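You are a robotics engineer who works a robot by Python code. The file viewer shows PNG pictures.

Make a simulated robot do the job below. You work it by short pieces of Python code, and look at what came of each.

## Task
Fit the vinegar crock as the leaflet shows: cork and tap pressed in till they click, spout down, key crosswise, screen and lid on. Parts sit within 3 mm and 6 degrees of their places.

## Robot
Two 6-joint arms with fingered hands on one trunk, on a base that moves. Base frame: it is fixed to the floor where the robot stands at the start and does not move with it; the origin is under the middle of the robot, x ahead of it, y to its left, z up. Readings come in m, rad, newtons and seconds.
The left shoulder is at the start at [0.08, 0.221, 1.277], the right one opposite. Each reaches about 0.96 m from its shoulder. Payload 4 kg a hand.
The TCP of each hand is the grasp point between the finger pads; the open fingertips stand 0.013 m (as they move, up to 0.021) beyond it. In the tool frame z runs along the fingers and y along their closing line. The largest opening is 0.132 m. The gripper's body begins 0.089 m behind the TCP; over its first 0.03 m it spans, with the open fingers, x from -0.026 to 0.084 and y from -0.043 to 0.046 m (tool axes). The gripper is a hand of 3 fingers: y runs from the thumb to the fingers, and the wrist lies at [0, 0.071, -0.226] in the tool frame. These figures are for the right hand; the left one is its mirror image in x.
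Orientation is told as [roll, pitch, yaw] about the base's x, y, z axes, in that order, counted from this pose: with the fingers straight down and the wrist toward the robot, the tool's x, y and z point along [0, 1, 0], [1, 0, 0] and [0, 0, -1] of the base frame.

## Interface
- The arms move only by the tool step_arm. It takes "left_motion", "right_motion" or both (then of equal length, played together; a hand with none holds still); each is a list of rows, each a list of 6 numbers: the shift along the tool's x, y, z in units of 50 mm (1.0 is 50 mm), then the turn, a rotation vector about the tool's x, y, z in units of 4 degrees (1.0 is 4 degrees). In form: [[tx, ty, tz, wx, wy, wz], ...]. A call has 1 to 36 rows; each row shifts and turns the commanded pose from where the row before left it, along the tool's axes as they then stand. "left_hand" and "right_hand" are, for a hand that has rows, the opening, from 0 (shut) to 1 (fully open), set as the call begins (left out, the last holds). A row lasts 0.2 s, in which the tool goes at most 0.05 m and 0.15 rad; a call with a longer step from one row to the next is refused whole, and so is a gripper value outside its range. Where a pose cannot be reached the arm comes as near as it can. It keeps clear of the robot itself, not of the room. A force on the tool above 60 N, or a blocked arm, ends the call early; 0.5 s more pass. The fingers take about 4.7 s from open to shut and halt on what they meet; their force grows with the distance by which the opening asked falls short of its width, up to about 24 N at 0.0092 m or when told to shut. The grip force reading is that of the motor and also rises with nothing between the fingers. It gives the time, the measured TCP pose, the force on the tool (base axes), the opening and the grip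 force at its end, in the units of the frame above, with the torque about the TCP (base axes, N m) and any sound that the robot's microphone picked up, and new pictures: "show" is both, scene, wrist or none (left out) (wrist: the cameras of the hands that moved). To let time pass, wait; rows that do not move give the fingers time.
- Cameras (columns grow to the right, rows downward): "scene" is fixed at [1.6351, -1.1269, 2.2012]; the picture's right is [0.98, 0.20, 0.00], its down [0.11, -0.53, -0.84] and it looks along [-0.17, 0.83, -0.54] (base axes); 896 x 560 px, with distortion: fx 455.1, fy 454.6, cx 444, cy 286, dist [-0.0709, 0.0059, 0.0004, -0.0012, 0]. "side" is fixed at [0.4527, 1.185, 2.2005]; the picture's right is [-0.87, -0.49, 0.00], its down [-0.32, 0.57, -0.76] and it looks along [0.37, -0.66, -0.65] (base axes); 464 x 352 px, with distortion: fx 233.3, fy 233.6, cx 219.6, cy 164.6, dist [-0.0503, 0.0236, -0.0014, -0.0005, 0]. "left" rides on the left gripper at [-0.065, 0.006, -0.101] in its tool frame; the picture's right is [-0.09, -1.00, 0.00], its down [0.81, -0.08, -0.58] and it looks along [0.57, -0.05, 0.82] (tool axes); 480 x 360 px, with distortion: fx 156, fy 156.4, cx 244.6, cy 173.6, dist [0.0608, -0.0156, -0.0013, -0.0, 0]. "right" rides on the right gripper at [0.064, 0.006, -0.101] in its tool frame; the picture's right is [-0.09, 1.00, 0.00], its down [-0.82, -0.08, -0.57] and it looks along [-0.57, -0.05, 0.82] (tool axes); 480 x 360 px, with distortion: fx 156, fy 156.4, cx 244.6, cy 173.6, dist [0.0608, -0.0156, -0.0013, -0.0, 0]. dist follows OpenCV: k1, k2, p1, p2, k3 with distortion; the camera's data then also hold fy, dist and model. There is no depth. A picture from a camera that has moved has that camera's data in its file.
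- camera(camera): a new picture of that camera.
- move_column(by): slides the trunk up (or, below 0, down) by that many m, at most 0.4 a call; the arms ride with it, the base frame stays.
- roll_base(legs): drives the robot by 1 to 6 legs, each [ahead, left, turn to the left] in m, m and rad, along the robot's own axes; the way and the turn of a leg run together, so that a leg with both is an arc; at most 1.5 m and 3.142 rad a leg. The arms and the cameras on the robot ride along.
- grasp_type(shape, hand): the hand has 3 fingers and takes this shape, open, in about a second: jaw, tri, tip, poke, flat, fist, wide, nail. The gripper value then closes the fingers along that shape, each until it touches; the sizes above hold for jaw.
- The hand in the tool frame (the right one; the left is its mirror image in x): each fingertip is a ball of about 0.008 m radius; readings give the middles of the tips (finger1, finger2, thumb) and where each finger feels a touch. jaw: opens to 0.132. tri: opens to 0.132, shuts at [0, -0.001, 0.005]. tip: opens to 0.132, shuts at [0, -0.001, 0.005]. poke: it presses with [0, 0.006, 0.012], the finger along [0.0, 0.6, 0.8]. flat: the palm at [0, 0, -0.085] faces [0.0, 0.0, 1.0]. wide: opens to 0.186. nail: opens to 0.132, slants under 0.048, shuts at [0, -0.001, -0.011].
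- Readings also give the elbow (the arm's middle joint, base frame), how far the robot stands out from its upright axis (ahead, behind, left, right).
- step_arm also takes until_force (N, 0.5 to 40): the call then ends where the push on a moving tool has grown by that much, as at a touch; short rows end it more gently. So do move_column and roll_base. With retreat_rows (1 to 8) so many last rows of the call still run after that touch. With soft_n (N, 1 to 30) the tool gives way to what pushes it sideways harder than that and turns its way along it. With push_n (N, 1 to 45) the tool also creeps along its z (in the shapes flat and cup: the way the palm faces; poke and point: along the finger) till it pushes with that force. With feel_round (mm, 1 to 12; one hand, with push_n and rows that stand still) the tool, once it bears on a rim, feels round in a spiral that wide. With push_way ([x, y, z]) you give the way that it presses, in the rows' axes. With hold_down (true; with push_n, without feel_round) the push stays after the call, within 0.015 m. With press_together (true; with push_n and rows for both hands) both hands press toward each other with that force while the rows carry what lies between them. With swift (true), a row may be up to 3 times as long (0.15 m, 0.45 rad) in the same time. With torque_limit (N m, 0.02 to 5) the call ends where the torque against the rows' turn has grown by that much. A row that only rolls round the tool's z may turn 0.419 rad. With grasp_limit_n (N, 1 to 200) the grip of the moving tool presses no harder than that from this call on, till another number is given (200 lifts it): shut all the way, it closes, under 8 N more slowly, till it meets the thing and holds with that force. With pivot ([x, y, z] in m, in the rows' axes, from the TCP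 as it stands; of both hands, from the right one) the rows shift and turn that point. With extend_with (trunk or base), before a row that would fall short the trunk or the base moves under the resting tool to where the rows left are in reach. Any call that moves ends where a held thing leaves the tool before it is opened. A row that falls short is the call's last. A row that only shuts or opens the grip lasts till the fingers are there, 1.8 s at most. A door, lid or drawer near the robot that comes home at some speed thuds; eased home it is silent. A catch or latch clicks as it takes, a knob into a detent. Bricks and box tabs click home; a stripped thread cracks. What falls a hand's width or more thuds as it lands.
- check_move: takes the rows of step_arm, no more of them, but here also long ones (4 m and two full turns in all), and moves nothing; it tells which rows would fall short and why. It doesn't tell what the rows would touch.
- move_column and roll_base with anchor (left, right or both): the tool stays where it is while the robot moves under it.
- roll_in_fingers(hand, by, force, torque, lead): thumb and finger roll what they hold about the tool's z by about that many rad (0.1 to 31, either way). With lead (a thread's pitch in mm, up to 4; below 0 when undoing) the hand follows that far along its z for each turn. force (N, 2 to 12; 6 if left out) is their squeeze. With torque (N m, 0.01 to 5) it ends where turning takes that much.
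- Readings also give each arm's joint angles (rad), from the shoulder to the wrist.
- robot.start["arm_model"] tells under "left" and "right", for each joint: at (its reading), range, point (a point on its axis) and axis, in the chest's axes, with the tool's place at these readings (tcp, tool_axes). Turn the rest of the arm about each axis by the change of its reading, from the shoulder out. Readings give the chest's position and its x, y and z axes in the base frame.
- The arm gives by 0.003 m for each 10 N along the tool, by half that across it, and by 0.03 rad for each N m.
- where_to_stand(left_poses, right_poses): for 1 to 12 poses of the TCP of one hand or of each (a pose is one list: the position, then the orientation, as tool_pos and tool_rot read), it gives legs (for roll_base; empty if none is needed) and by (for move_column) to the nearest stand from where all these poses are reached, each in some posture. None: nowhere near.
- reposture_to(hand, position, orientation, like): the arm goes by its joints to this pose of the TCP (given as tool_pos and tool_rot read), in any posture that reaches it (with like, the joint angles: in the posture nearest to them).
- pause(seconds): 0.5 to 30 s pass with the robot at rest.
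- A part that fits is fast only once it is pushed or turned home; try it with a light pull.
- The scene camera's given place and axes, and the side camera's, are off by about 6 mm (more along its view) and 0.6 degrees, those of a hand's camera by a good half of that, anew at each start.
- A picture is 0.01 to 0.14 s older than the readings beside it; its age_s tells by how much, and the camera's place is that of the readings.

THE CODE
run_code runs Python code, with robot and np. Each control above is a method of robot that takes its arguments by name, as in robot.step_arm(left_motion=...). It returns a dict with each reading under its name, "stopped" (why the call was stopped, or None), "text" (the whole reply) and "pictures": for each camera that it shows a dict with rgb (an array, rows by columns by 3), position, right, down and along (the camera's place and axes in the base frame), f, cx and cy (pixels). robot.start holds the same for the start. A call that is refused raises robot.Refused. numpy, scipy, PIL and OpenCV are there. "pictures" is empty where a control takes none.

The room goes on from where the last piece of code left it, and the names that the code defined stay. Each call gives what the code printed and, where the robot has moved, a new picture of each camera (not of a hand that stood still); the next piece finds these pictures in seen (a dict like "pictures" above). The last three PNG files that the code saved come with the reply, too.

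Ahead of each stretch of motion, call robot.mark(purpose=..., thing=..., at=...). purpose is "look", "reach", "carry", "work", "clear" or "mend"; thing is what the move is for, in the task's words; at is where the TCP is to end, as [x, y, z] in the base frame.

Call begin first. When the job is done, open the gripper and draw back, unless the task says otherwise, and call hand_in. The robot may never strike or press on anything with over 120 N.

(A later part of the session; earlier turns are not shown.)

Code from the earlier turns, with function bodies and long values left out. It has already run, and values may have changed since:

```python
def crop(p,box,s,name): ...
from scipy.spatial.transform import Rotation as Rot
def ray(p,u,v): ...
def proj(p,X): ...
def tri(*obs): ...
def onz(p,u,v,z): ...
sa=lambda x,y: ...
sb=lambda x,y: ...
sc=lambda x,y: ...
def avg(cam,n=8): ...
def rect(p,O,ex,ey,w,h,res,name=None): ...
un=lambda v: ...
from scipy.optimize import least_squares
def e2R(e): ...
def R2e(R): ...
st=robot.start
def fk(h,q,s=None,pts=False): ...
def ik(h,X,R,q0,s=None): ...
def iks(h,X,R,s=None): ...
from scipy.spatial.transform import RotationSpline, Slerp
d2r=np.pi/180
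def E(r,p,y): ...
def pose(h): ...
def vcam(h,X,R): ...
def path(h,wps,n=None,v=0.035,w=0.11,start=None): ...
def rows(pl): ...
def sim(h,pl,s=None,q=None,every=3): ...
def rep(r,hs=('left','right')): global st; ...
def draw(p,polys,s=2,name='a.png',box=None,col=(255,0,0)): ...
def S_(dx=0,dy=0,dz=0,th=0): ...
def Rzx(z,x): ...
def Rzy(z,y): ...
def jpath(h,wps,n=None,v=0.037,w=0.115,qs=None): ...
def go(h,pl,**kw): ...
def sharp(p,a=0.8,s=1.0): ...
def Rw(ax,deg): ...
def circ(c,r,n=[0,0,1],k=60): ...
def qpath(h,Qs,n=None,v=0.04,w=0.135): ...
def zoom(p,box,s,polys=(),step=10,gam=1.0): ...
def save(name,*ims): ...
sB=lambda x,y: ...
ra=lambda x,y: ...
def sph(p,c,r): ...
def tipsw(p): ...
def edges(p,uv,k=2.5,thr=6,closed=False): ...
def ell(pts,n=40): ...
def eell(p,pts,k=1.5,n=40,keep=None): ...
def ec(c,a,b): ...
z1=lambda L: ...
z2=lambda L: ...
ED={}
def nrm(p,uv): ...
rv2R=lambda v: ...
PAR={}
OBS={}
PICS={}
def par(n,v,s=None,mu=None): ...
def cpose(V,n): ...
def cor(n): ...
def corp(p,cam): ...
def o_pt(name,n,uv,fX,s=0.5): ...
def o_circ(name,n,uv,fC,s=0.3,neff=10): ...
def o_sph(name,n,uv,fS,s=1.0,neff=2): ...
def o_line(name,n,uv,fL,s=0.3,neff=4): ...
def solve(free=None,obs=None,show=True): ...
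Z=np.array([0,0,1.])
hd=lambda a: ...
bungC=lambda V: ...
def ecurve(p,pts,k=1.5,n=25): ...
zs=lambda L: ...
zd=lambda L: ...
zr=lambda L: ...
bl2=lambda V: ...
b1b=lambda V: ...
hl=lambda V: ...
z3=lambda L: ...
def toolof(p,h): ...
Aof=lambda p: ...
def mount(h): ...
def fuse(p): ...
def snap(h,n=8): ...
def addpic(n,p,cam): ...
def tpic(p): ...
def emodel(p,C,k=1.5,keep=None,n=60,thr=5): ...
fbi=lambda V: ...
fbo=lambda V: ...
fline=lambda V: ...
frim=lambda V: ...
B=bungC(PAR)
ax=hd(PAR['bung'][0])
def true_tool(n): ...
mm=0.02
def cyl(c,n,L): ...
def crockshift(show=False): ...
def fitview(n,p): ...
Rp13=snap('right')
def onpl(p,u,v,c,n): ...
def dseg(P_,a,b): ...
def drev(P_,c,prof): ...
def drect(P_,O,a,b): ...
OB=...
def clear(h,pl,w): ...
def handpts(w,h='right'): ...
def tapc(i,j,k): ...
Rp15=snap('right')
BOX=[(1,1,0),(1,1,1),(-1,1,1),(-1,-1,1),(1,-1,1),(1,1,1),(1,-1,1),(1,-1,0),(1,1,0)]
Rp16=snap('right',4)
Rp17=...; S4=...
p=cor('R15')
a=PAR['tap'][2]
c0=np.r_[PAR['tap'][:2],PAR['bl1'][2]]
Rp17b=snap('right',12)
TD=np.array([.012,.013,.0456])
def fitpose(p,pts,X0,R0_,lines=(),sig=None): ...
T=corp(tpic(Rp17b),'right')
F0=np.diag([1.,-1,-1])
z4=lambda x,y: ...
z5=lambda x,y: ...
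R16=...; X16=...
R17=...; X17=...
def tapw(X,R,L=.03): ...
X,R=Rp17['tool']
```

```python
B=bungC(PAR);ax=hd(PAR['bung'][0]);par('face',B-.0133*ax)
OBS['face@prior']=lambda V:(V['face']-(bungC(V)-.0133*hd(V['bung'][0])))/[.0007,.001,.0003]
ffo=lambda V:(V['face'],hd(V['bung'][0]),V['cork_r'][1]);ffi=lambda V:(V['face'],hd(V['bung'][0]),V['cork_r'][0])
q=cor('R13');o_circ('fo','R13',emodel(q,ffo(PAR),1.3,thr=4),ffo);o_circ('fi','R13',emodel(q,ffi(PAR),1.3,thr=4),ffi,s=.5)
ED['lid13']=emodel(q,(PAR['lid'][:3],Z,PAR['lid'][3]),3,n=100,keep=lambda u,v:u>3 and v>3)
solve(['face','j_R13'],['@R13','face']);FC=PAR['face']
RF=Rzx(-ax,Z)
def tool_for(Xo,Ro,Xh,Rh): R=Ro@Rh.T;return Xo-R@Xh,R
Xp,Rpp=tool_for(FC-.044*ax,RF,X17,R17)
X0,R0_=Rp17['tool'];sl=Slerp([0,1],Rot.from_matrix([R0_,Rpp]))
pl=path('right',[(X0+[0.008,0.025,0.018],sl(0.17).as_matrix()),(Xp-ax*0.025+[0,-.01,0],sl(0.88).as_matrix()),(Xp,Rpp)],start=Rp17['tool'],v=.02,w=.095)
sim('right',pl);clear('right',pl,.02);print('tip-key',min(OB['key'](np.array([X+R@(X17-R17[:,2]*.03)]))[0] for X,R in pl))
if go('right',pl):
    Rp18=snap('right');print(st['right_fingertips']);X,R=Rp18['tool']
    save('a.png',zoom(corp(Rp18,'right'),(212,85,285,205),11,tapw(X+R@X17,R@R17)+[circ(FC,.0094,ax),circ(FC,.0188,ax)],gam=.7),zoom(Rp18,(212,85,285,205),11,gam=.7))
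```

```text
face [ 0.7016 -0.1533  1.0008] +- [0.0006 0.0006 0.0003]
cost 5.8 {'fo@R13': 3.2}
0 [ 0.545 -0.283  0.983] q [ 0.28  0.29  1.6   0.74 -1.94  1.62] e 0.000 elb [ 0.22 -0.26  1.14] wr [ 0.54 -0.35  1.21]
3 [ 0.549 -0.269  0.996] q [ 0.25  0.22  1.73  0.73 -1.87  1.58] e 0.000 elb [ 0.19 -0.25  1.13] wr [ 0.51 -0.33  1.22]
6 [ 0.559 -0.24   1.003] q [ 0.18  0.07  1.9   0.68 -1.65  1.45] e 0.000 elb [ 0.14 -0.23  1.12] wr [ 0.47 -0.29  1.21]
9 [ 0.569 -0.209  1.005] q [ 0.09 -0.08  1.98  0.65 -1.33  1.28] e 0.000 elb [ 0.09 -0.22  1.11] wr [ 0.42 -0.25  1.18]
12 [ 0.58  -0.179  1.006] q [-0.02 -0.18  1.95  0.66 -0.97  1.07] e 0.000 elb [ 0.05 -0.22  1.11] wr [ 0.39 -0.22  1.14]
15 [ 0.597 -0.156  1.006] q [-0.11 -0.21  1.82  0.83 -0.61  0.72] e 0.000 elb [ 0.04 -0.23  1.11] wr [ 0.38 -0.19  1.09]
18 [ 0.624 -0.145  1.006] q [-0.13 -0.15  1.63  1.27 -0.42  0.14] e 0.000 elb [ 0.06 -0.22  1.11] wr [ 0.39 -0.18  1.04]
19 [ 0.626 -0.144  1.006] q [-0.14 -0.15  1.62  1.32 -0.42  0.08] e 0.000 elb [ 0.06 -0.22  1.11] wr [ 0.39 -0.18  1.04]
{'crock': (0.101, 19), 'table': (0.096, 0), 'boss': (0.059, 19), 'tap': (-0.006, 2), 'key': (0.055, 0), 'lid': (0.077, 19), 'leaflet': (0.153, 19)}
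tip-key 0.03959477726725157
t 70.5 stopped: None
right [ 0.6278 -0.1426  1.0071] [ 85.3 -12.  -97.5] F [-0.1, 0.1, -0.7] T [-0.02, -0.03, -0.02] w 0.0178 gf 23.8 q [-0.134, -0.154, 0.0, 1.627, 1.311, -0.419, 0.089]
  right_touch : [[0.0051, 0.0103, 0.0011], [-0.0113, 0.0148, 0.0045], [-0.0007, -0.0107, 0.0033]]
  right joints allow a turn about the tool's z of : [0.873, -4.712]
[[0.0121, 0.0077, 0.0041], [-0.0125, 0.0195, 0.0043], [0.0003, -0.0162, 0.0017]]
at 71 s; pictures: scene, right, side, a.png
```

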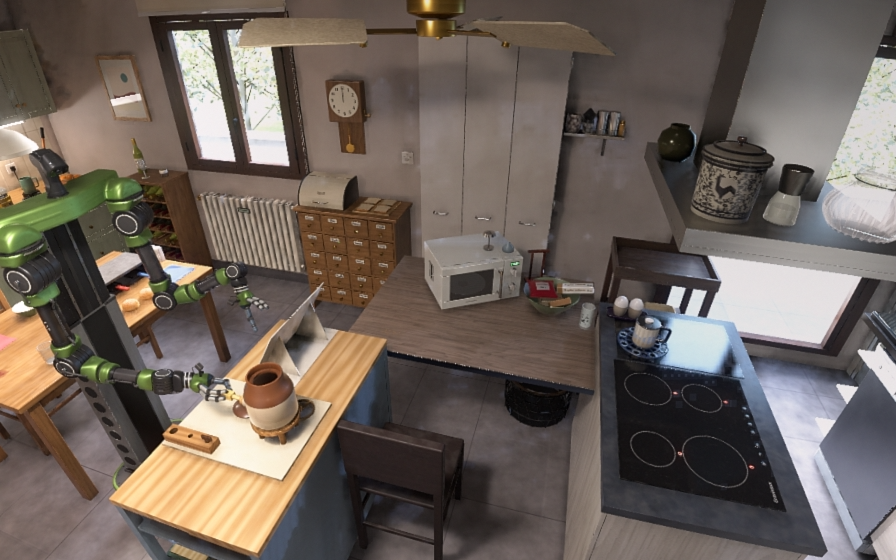

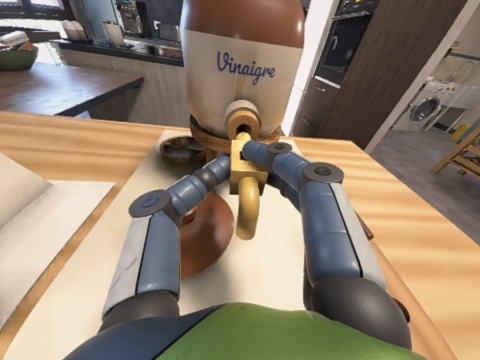

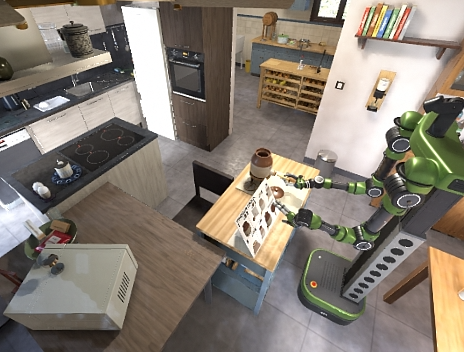

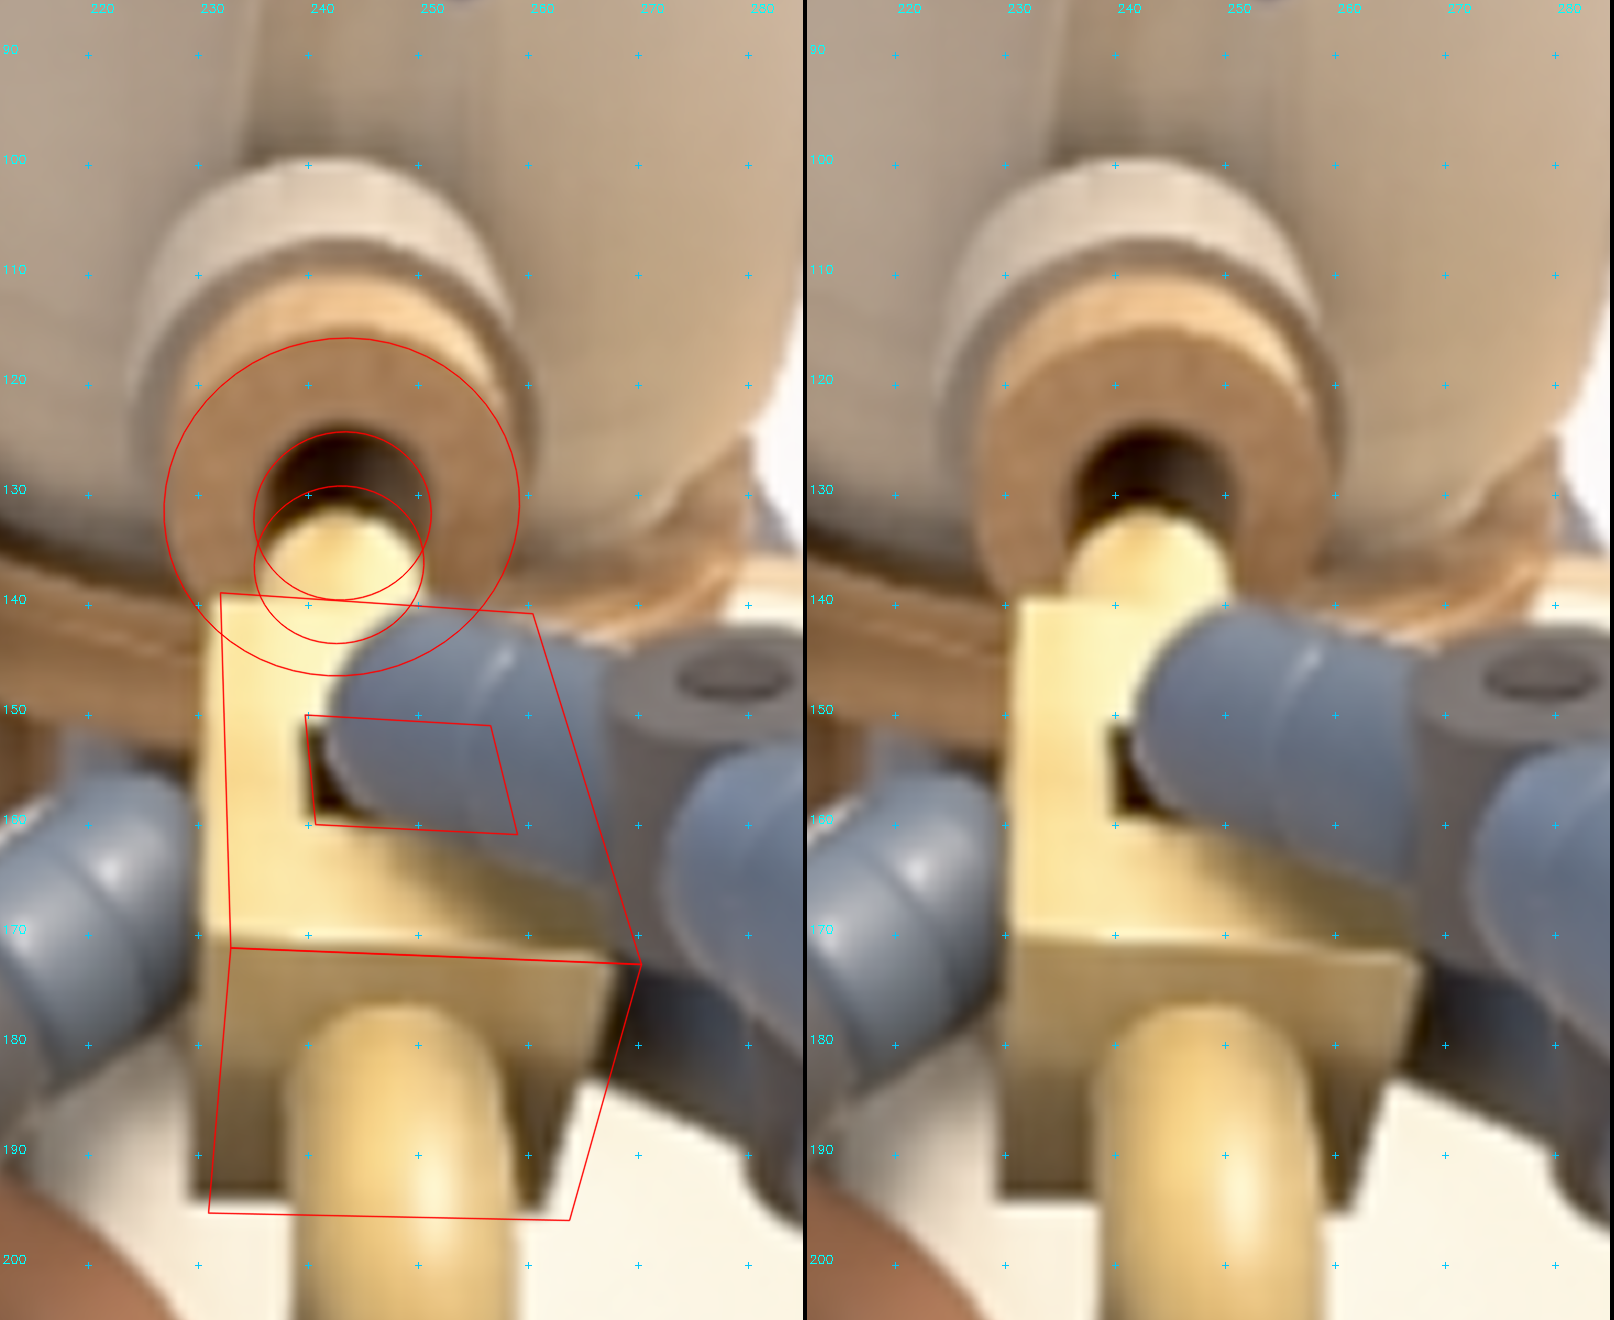

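```python
addpic('R18',Rp18,'right');q=cor('R18')
o_circ('fo','R18',emodel(q,ffo(PAR),1.5,keep=lambda u,v:v<125),ffo,neff=5);o_circ('fi','R18',emodel(q,ffi(PAR),1.5,keep=lambda u,v:v<131),ffi,s=.5,neff=5)
par('dcr',[.0007,0],.0006);fline2=lambda V:(np.r_[V['crock']+V['dcr'],V['line'][0]],Z,V['line'][1]);flid=lambda V:(V['lid'][:3],Z,V['lid'][3])
o_circ('line','R18',ecurve(Rp18,[(186,30),(215,34.5),(245,39),(275,44),(300,49)],k=3),fline2)
o_circ('line','R13',emodel(cor('R13'),fline(PAR),2,n=120,keep=lambda u,v:u>310 and 45<v<135),fline2)
solve(['face','j_R13','j_R18','dcr'],['@R13','face','@R18']);FC=PAR['face']
def tapfit(p,X0,R0_,pts,L=None,shank=None,lines=()):
    PICS['TT']=(tpic(p),'right')
    for k in [k for k in OBS if k.endswith('@TT')]: del OBS[k]
    par('tp',np.zeros(6),[.005]*3+[.1]*3);W=lambda V,c:X0+V['tp'][:3]+rv2R(V['tp'][3:])@R0_@np.array(c,float)
    for i,(c,uv) in enumerate(pts): o_pt('p%d'%i,'TT',uv,lambda V,c=c:W(V,c),.4)
    if shank is not None: o_circ('sh','TT',shank,lambda V:(W(V,[0,0,-V['shank'][0]]),W(V,[0,0,1])-W(V,[0,0,0]),V['shank'][1]),neff=5)
    solve(['tp']+(['shank'] if L is None else []),['@TT'])
    for k in [k for k in OBS if k.endswith('@TT')]: del OBS[k]
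    return X0+PAR['tp'][:3],rv2R(PAR['tp'][3:])@R0_
par('shank',[.03,.0085],[.005,.001])
e17=ecurve(Rp17b,[z4(228,225),z4(255,160),z4(330,122),z4(410,155),z4(448,235)],k=1,n=16)
Xa,Ra=tapfit(Rp17b,X17,R17,[(TD*c,uv) for c,uv in[((1,1,1),z4(210,713)),((1,-1,1),z4(728,738)),((-1,1,1),z4(185,1055)),((-1,-1,1),z4(640,1065)),((1,1,0),z4(195,262))]]+[([.012,.007,.0326],z4(318,565))],shank=e17)
z6=lambda x,y:(212+(x-807)/11,85+y/11)
e18=ecurve(Rp18,[z6(1066,590),z6(1085,535),z6(1148,506),z6(1210,535),z6(1232,595)],k=1,n=16)
pts18=[(TD*c,uv) for c,uv in[((1,1,1),z6(1010,932)),((1,-1,1),z6(1424,955)),((-1,1,1),z6(996,1202)),((-1,-1,1),z6(1355,1214)),((1,1,0),z6(1017,595))]]+[([.012,.007,.0326],z6(1113,815)),([.012,.007,.0178],z6(1107,722))]
X18,R18=tapfit(Rp18,X17,R17,pts18,shank=e18)
X,R=true_tool('R18');Xw,Rw_=X+R@X18,R@R18
print(X18,Rot.from_matrix(R18@F0.T).as_rotvec()/d2r);print('tap in target frame',RF.T@(Xw-FC),Rot.from_matrix(RF.T@Rw_).as_rotvec()/d2r,'tip',RF.T@(Xw-Rw_[:,2]*PAR['shank'][0]-FC))
S5=avg('scene',8);D5=avg('side',8)
save('a.png',zoom(corp(S5,'scene'),(212,382,252,412),22,tapw(Xw,Rw_,PAR['shank'][0])+[circ(FC,.0188,ax)]),zoom(S5,(212,382,252,412),22))
```

```text
face [ 0.702  -0.1536  1.0011] +- [0.0005 0.0004 0.0002]
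dcr [0.0007 0.0002] +- [0.0005 0.0005]
cost 10.8 {'fo@R13': 3.3}
tp [-0.0001 -0.0005  0.      0.012  -0.002   0.0068] +- [0.0006 0.0001 0.0007 0.0038 0.0103 0.0091]
shank [0.0305 0.0084] +- [0.0016 0.0003]
cost 2.2 {}
tp [-0.0012 -0.0006  0.0012 -0.0167 -0.0295  0.0024] +- [0.0006 0.0001 0.0007 0.004  0.01   0.0094]
shank [0.0279 0.0081] +- [0.0015 0.0003]
cost 7.1 {'p5@TT': 2.1, 'p6@TT': 2.8}
[-0.004   0.0006  0.0334] [ 3.4175  3.5331 11.7313]
tap in target frame [-0.0014  0.0018  0.0423] [-1.1702  1.3448  0.1421] tip [-0.002   0.0012  0.0144]
at 71 s; pictures: a.png
```

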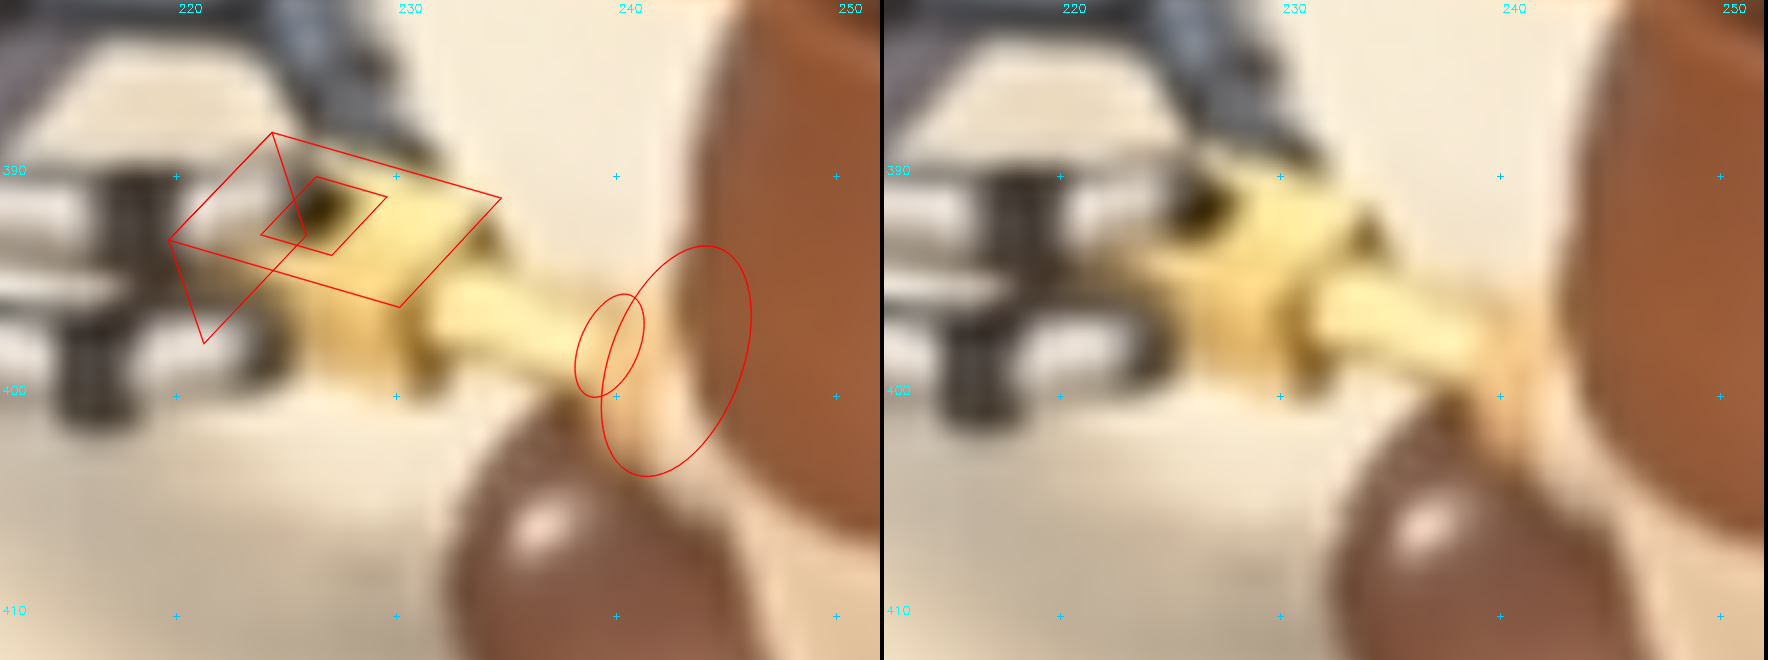

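```python
par('shank',[.03,.0084])
X18,R18=tapfit(Rp18,X17,R17,pts18,L=1,shank=e18)
Xn,Rn=tool_for(FC-.0325*ax,RF,X18,R18)
pl=path('right',[(Xn,Rn)],n=4,start=true_tool('R18'));print(np.array(rows(pl)).sum(0)*[50,50,50,4,4,4])
go('right',pl+[pl[-1]])
Rp19=snap('right');X,R=Rp19['tool'];print('tip',RF.T@(X+R@(X18-R18[:,2]*.03)-FC))
save('a.png',zoom(corp(Rp19,'right'),(212,95,285,205),11,tapw(X+R@X18,R@R18)+[circ(FC,.0094,ax),circ(FC,.0188,ax)]),zoom(Rp19,(212,95,285,205),11))
```

```text
tp [-0.002  -0.0007  0.0015 -0.016  -0.0453  0.0039] +- [0.0004 0.0001 0.0008 0.0038 0.0055 0.0097]
cost 8.7 {'p4@TT': 2.6, 'p5@TT': 2.1}
[1.1715 1.9776 9.3026 0.8413 2.4505 0.0755]
t 71.8 stopped: None
right [ 0.6367 -0.1457  1.0057] [ 87.4 -11.6 -96.8] F [0.0, 0.3, -1.0] T [0.0, -0.01, 0.0] w 0.0179 gf 24.1 q [-0.105, -0.127, 0.0, 1.576, 1.449, -0.456, -0.075]
  right_touch : [[0.0049, 0.0111, 0.0023], [-0.0106, 0.0152, 0.0055], [-0.0006, -0.0099, 0.0035]]
  right joints allow a turn about the tool's z of : [0.873, -4.538]
tip [-0.0012  0.0001  0.0025]
at 72 s; pictures: scene, right, side, a.png
```

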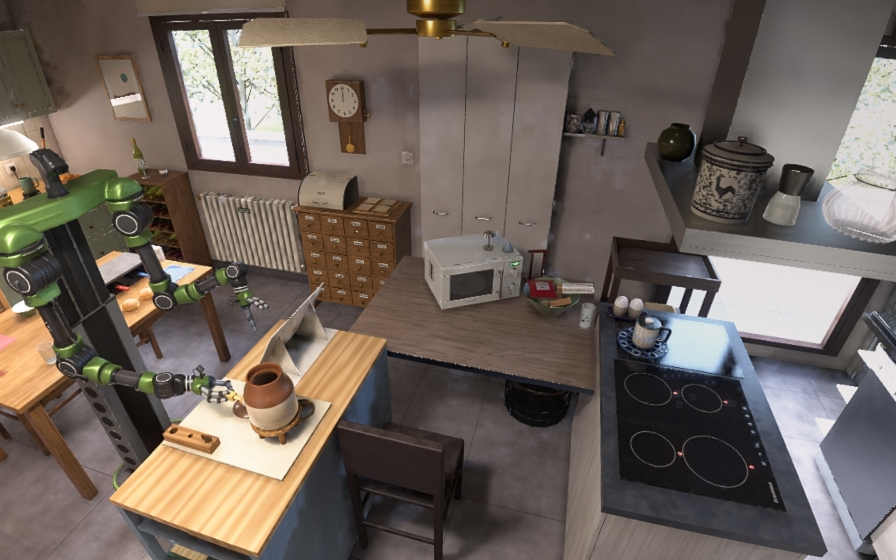

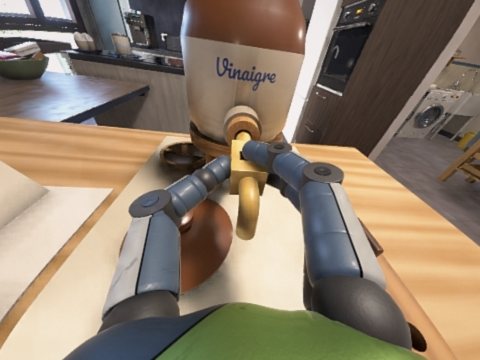

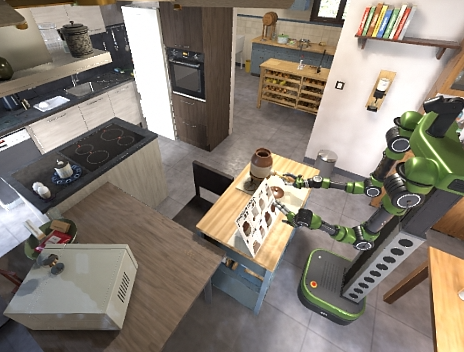

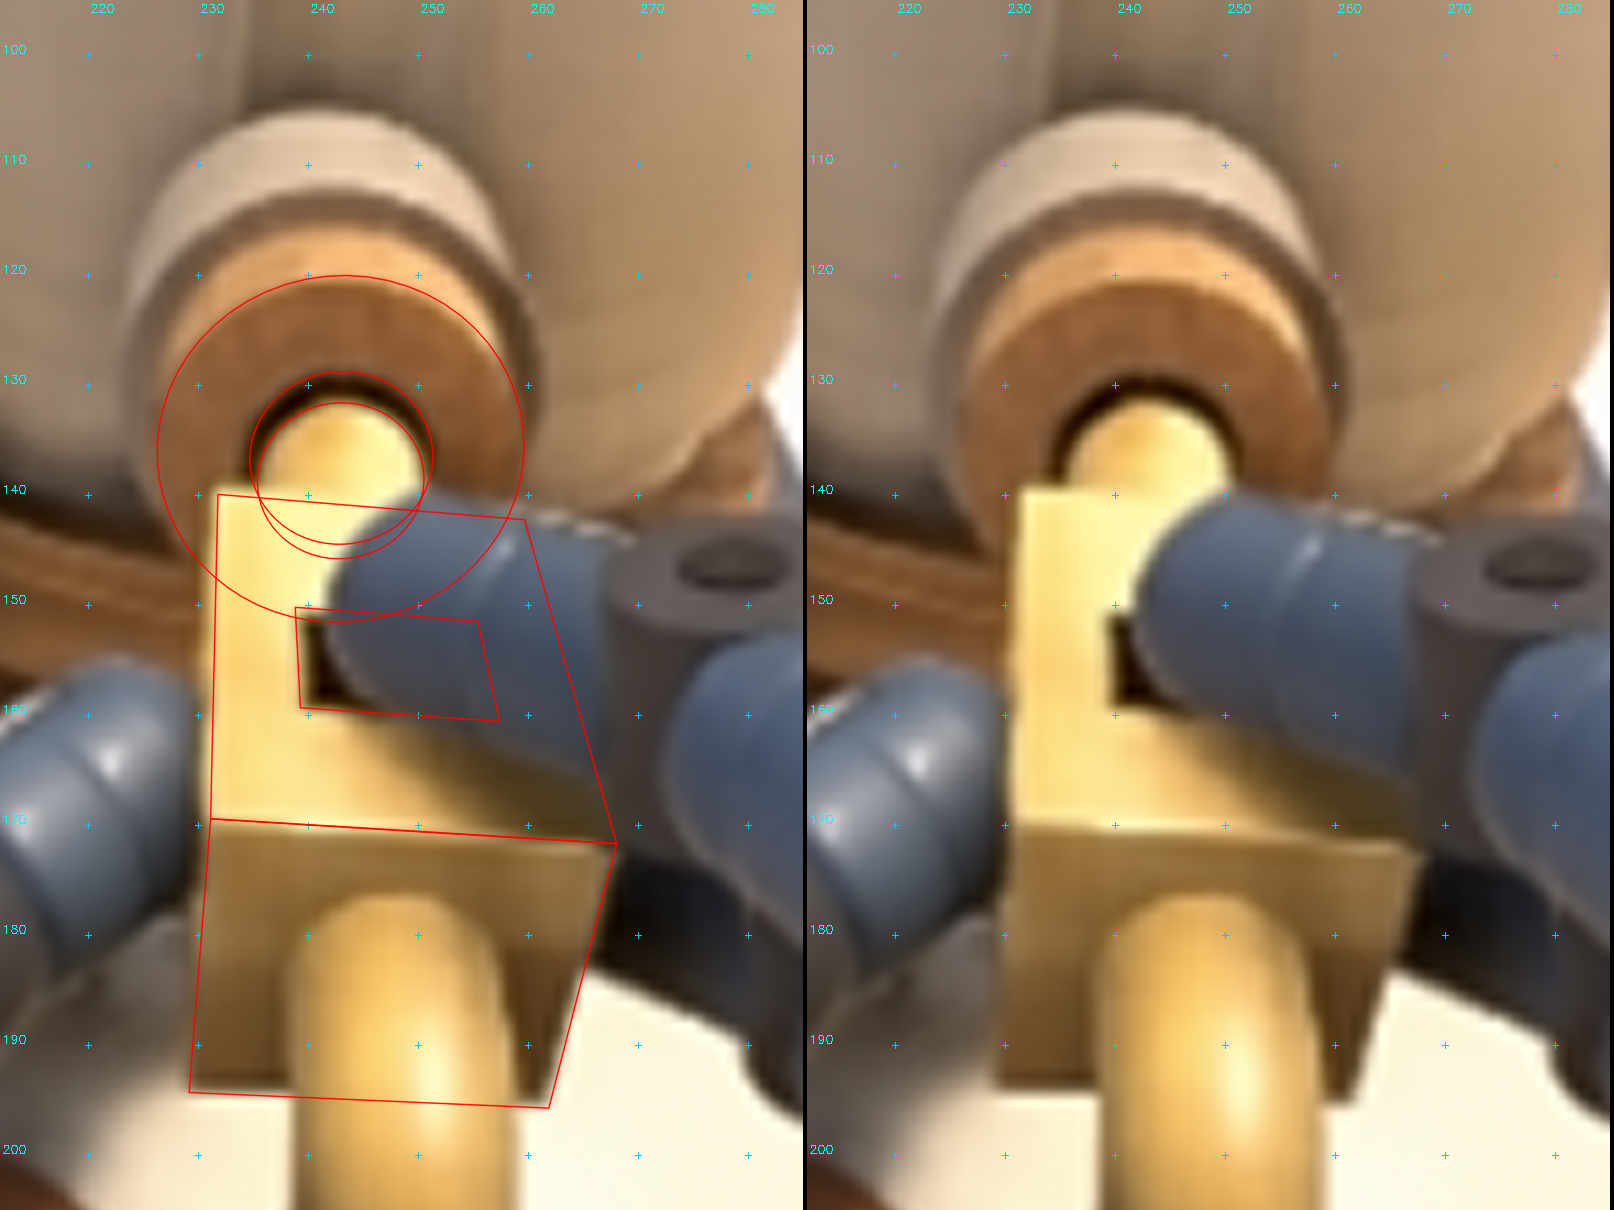

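```python
robot.mark(purpose='work',thing='tap',at=(Xn+ax*.0325).tolist())
def lin(R,vecs): return [list(R.T@np.array(v,float)/0.05)+[0,0,0] for v in vecs]
rr=lin(R,[ax*.0015+Z*.0003,ax*.0015,ax*.0015,ax*.002]+[ax*.003]*6+[ax*.002]*6)
r=rep(robot.step_arm(right_motion=rr,until_force=5),('right',))
Rp20=snap('right');X,R=Rp20['tool'];print('base',RF.T@(X+R@X18-FC))
save('a.png',zoom(corp(Rp20,'right'),(212,100,285,205),11,tapw(X+R@X18,R@R18)+[circ(FC,.0094,ax),circ(FC,.0188,ax)]),zoom(Rp20,(212,100,285,205),11))
```

```text
t 75.7 stopped: stopped in row 16 (right hand): the force on the tool changed by as much as was asked; the commanded pose now lies on the row's line, as far along as the tool got
right [ 0.6703 -0.1481  1.005 ] [ 87.4 -11.6 -96.7] F [-2.3, 0.4, 0.0] T [0.0, -0.03, 0.04] w 0.0187 gf 24.2 q [-0.091, -0.038, 0.0, 1.484, 1.456, -0.471, -0.084]
  right_touch : [[0.0047, 0.0116, 0.0013], [-0.0112, 0.0149, 0.0037], [-0.0006, -0.009, 0.0031]]
  right joints allow a turn about the tool's z of : [1.047, -4.538]
  heard : snap
  stopped in row 16 (right hand) : the force on the tool changed by as much as was asked; the commanded pose now lies on the row's line, as far along as the tool got
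base [-0.0018 -0.0001 -0.0016]
at 76 s; pictures: scene, right, side, a.png
```

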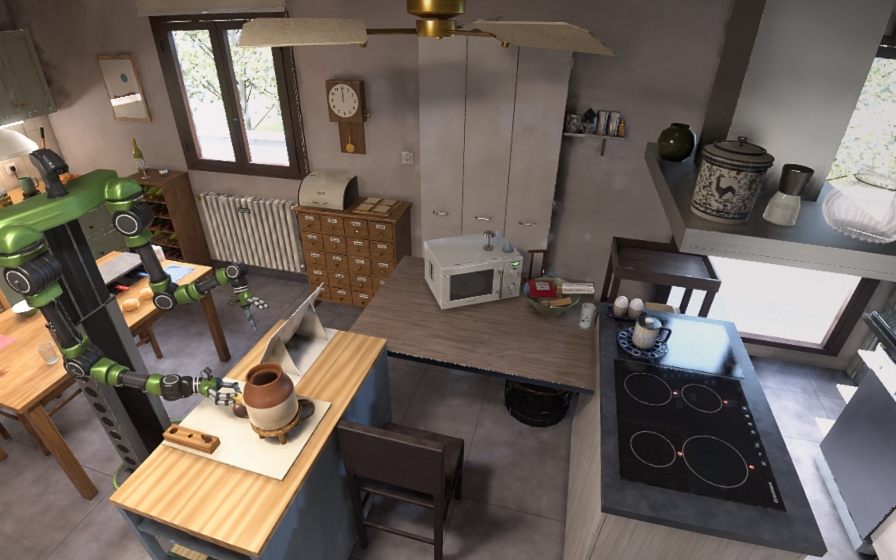

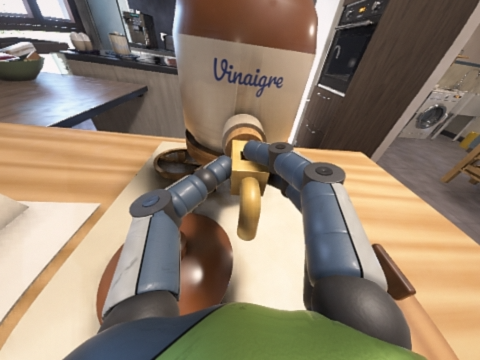

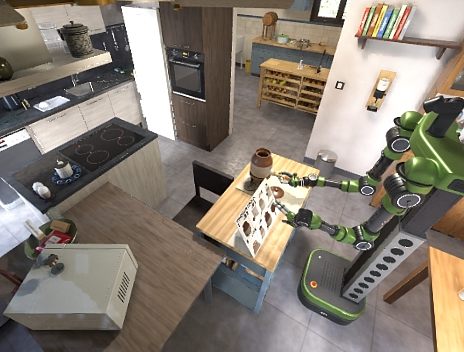

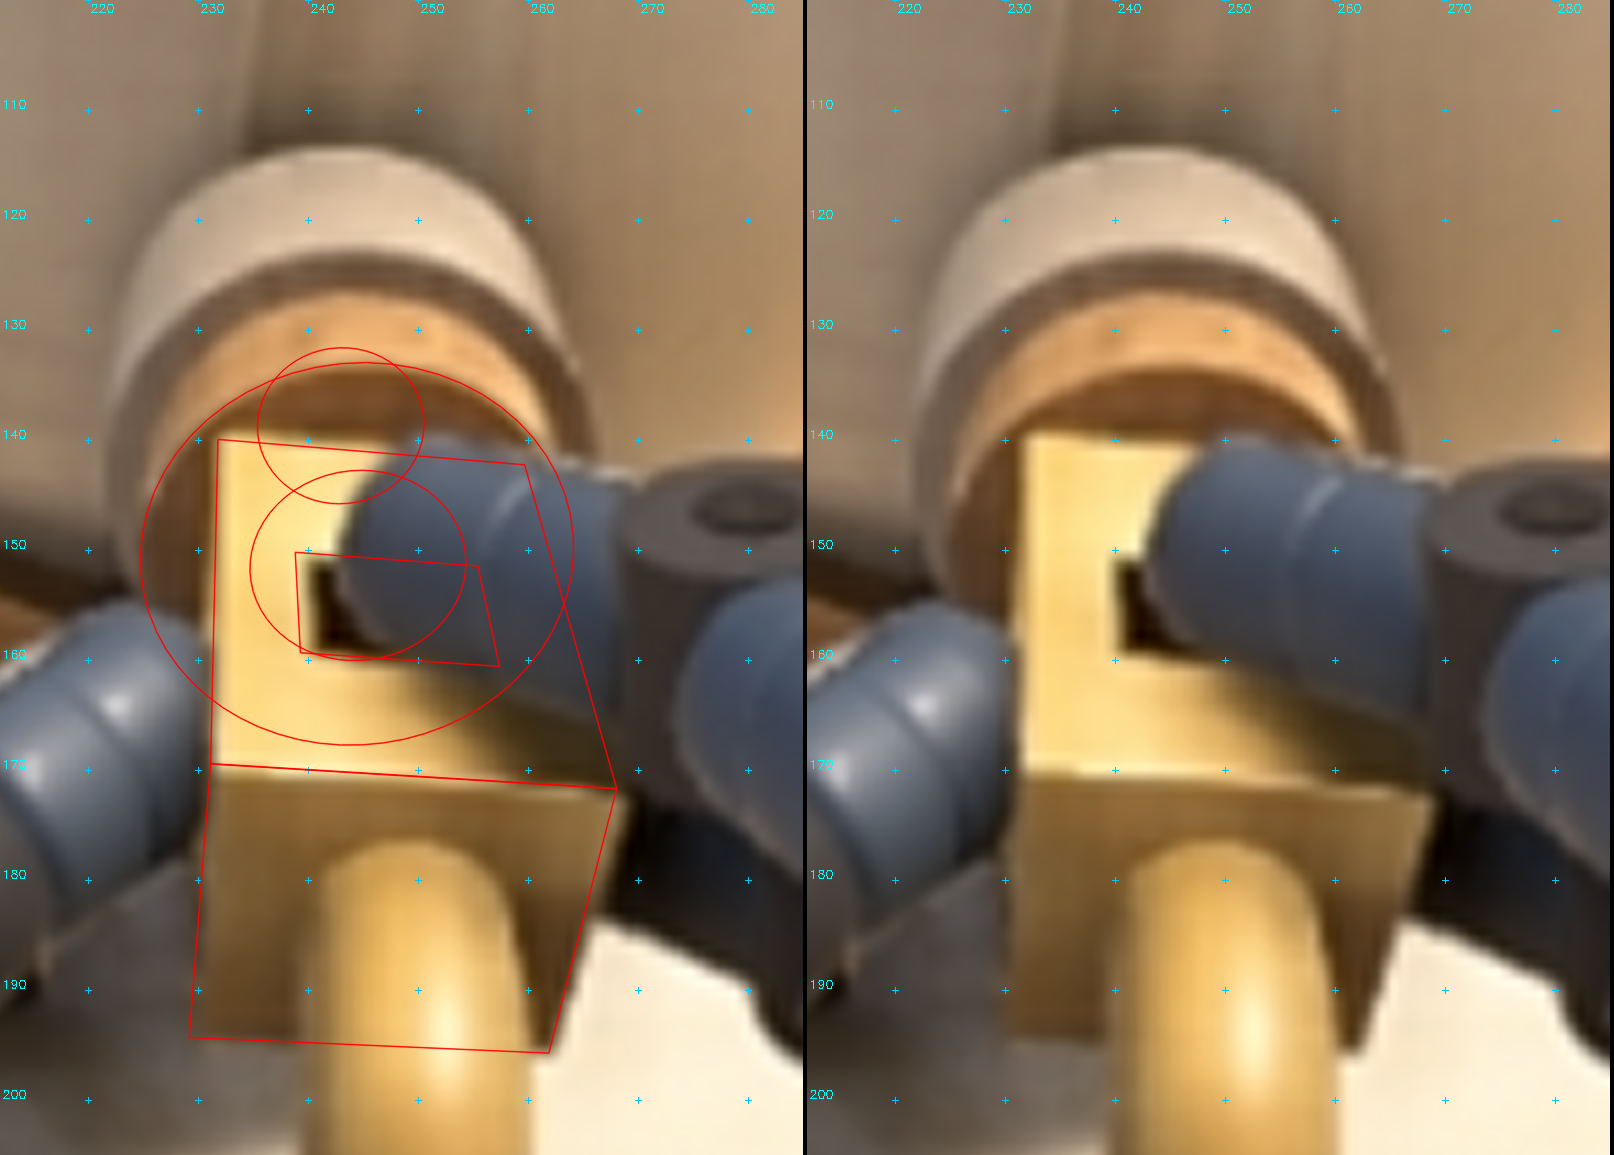

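```python
robot.mark(purpose='work',thing='tap',at=X.tolist())
r=rep(robot.step_arm(right_motion=lin(R,[-ax*.001]*3+[[0,0,0]]*3)),('right',))
Rp21=snap('right',4)
save('a.png',zoom(Rp20,(212,100,285,205),8),zoom(Rp21,(212,100,285,205),8))
```

```text
t 77.0 stopped: None
right [ 0.6695 -0.1485  1.007 ] [ 87.3 -11.6 -96.5] F [6.1, 0.6, -3.6] T [0.02, -0.03, 0.07] w 0.0183 gf 24.1 q [-0.089, -0.045, 0.0, 1.494, 1.454, -0.475, -0.082]
  left_mean force : [-0.22, -0.22, -0.07]
  right_mean force : [5.3, 0.76, -3.84]
  right_touch : [[0.0047, 0.0112, 0.002], [-0.0101, 0.0155, 0.0036], [-0.0008, -0.0099, 0.0026]]
  right joints allow a turn about the tool's z of : [1.047, -4.538]
at 77 s; pictures: scene, side, a.png
```

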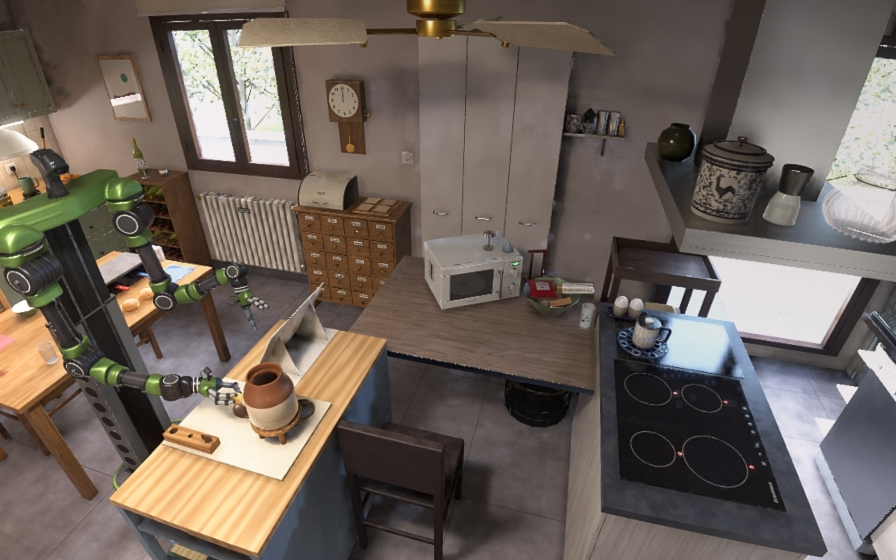

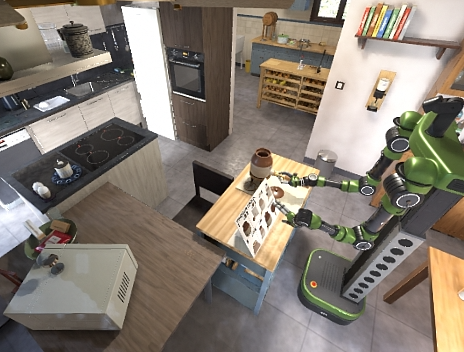

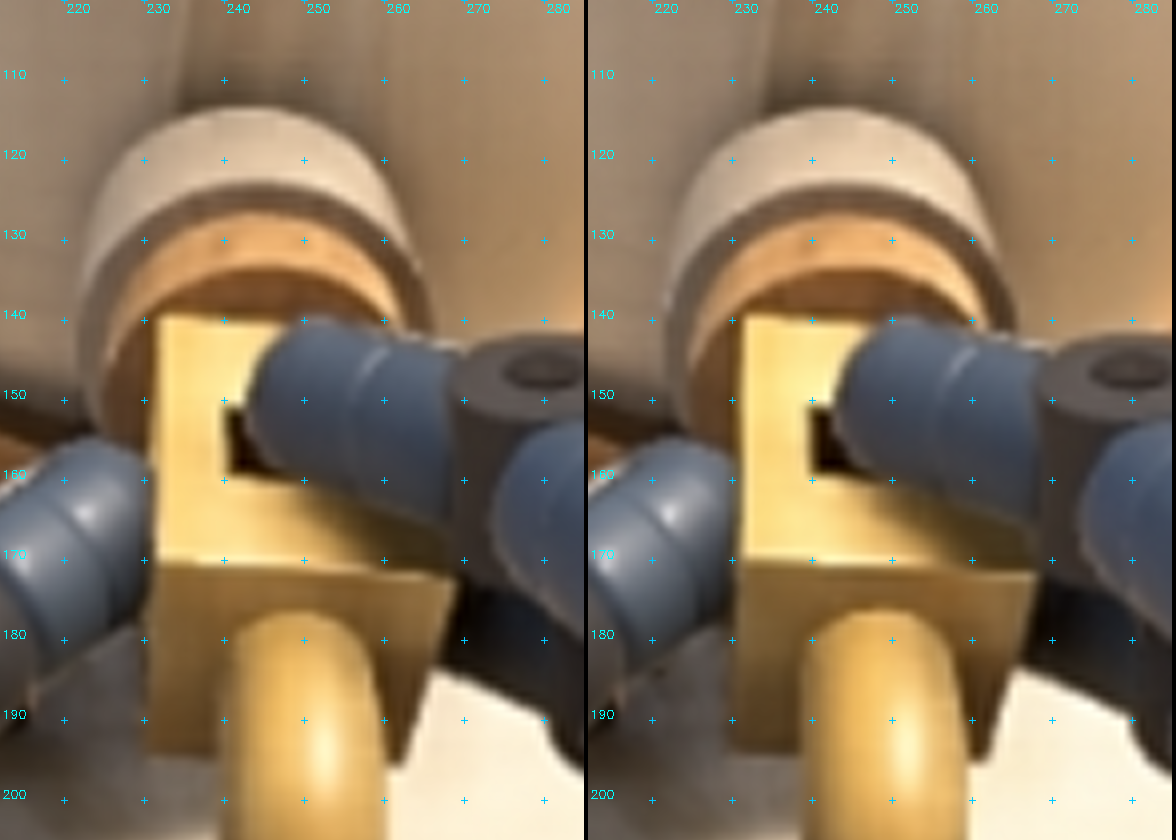

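```python
X,R=Rp21['tool']
robot.mark(purpose='clear',thing='tap',at=(X+[-.03,-.002,.03]).tolist())
rr=lin(R,[ax*.0015,[0,0,0],Z*.0005,Z*.001,Z*.001,Z*.002,-ax*.005+Z*.006,-ax*.009+Z*.008,-ax*.011+Z*.008,-ax*.007+Z*.004])
r=rep(robot.step_arm(right_motion=rr,right_hand=0.38),('right',))
Rp22=snap('right');addpic('R22',Rp22,'right')
save('a.png',zoom(cor('R22'),(212,110,285,220),11,tapw(FC,RF)[::2]+[circ(FC,.0188,ax)]),zoom(Rp22,(212,110,285,220),11))
save('b.png',zoom(Rp20,(145,135,215,190),11,gam=.5),zoom(Rp13,(120,0,190,85),9,gam=.5))
```

```text
t 79.5 stopped: None
right [ 0.6353 -0.1478  1.037 ] [ 87.3 -11.7 -96.8] F [1.1, 0.2, 0.3] T [0.0, 0.0, 0.0] w 0.0493 gf 0.1 q [-0.101, -0.145, 0.0, 1.686, 1.272, -0.48, 0.124]
  right joints allow a turn about the tool's z of : [1.047, -4.538]
at 80 s; pictures: scene, right, side, a.png, b.png
```

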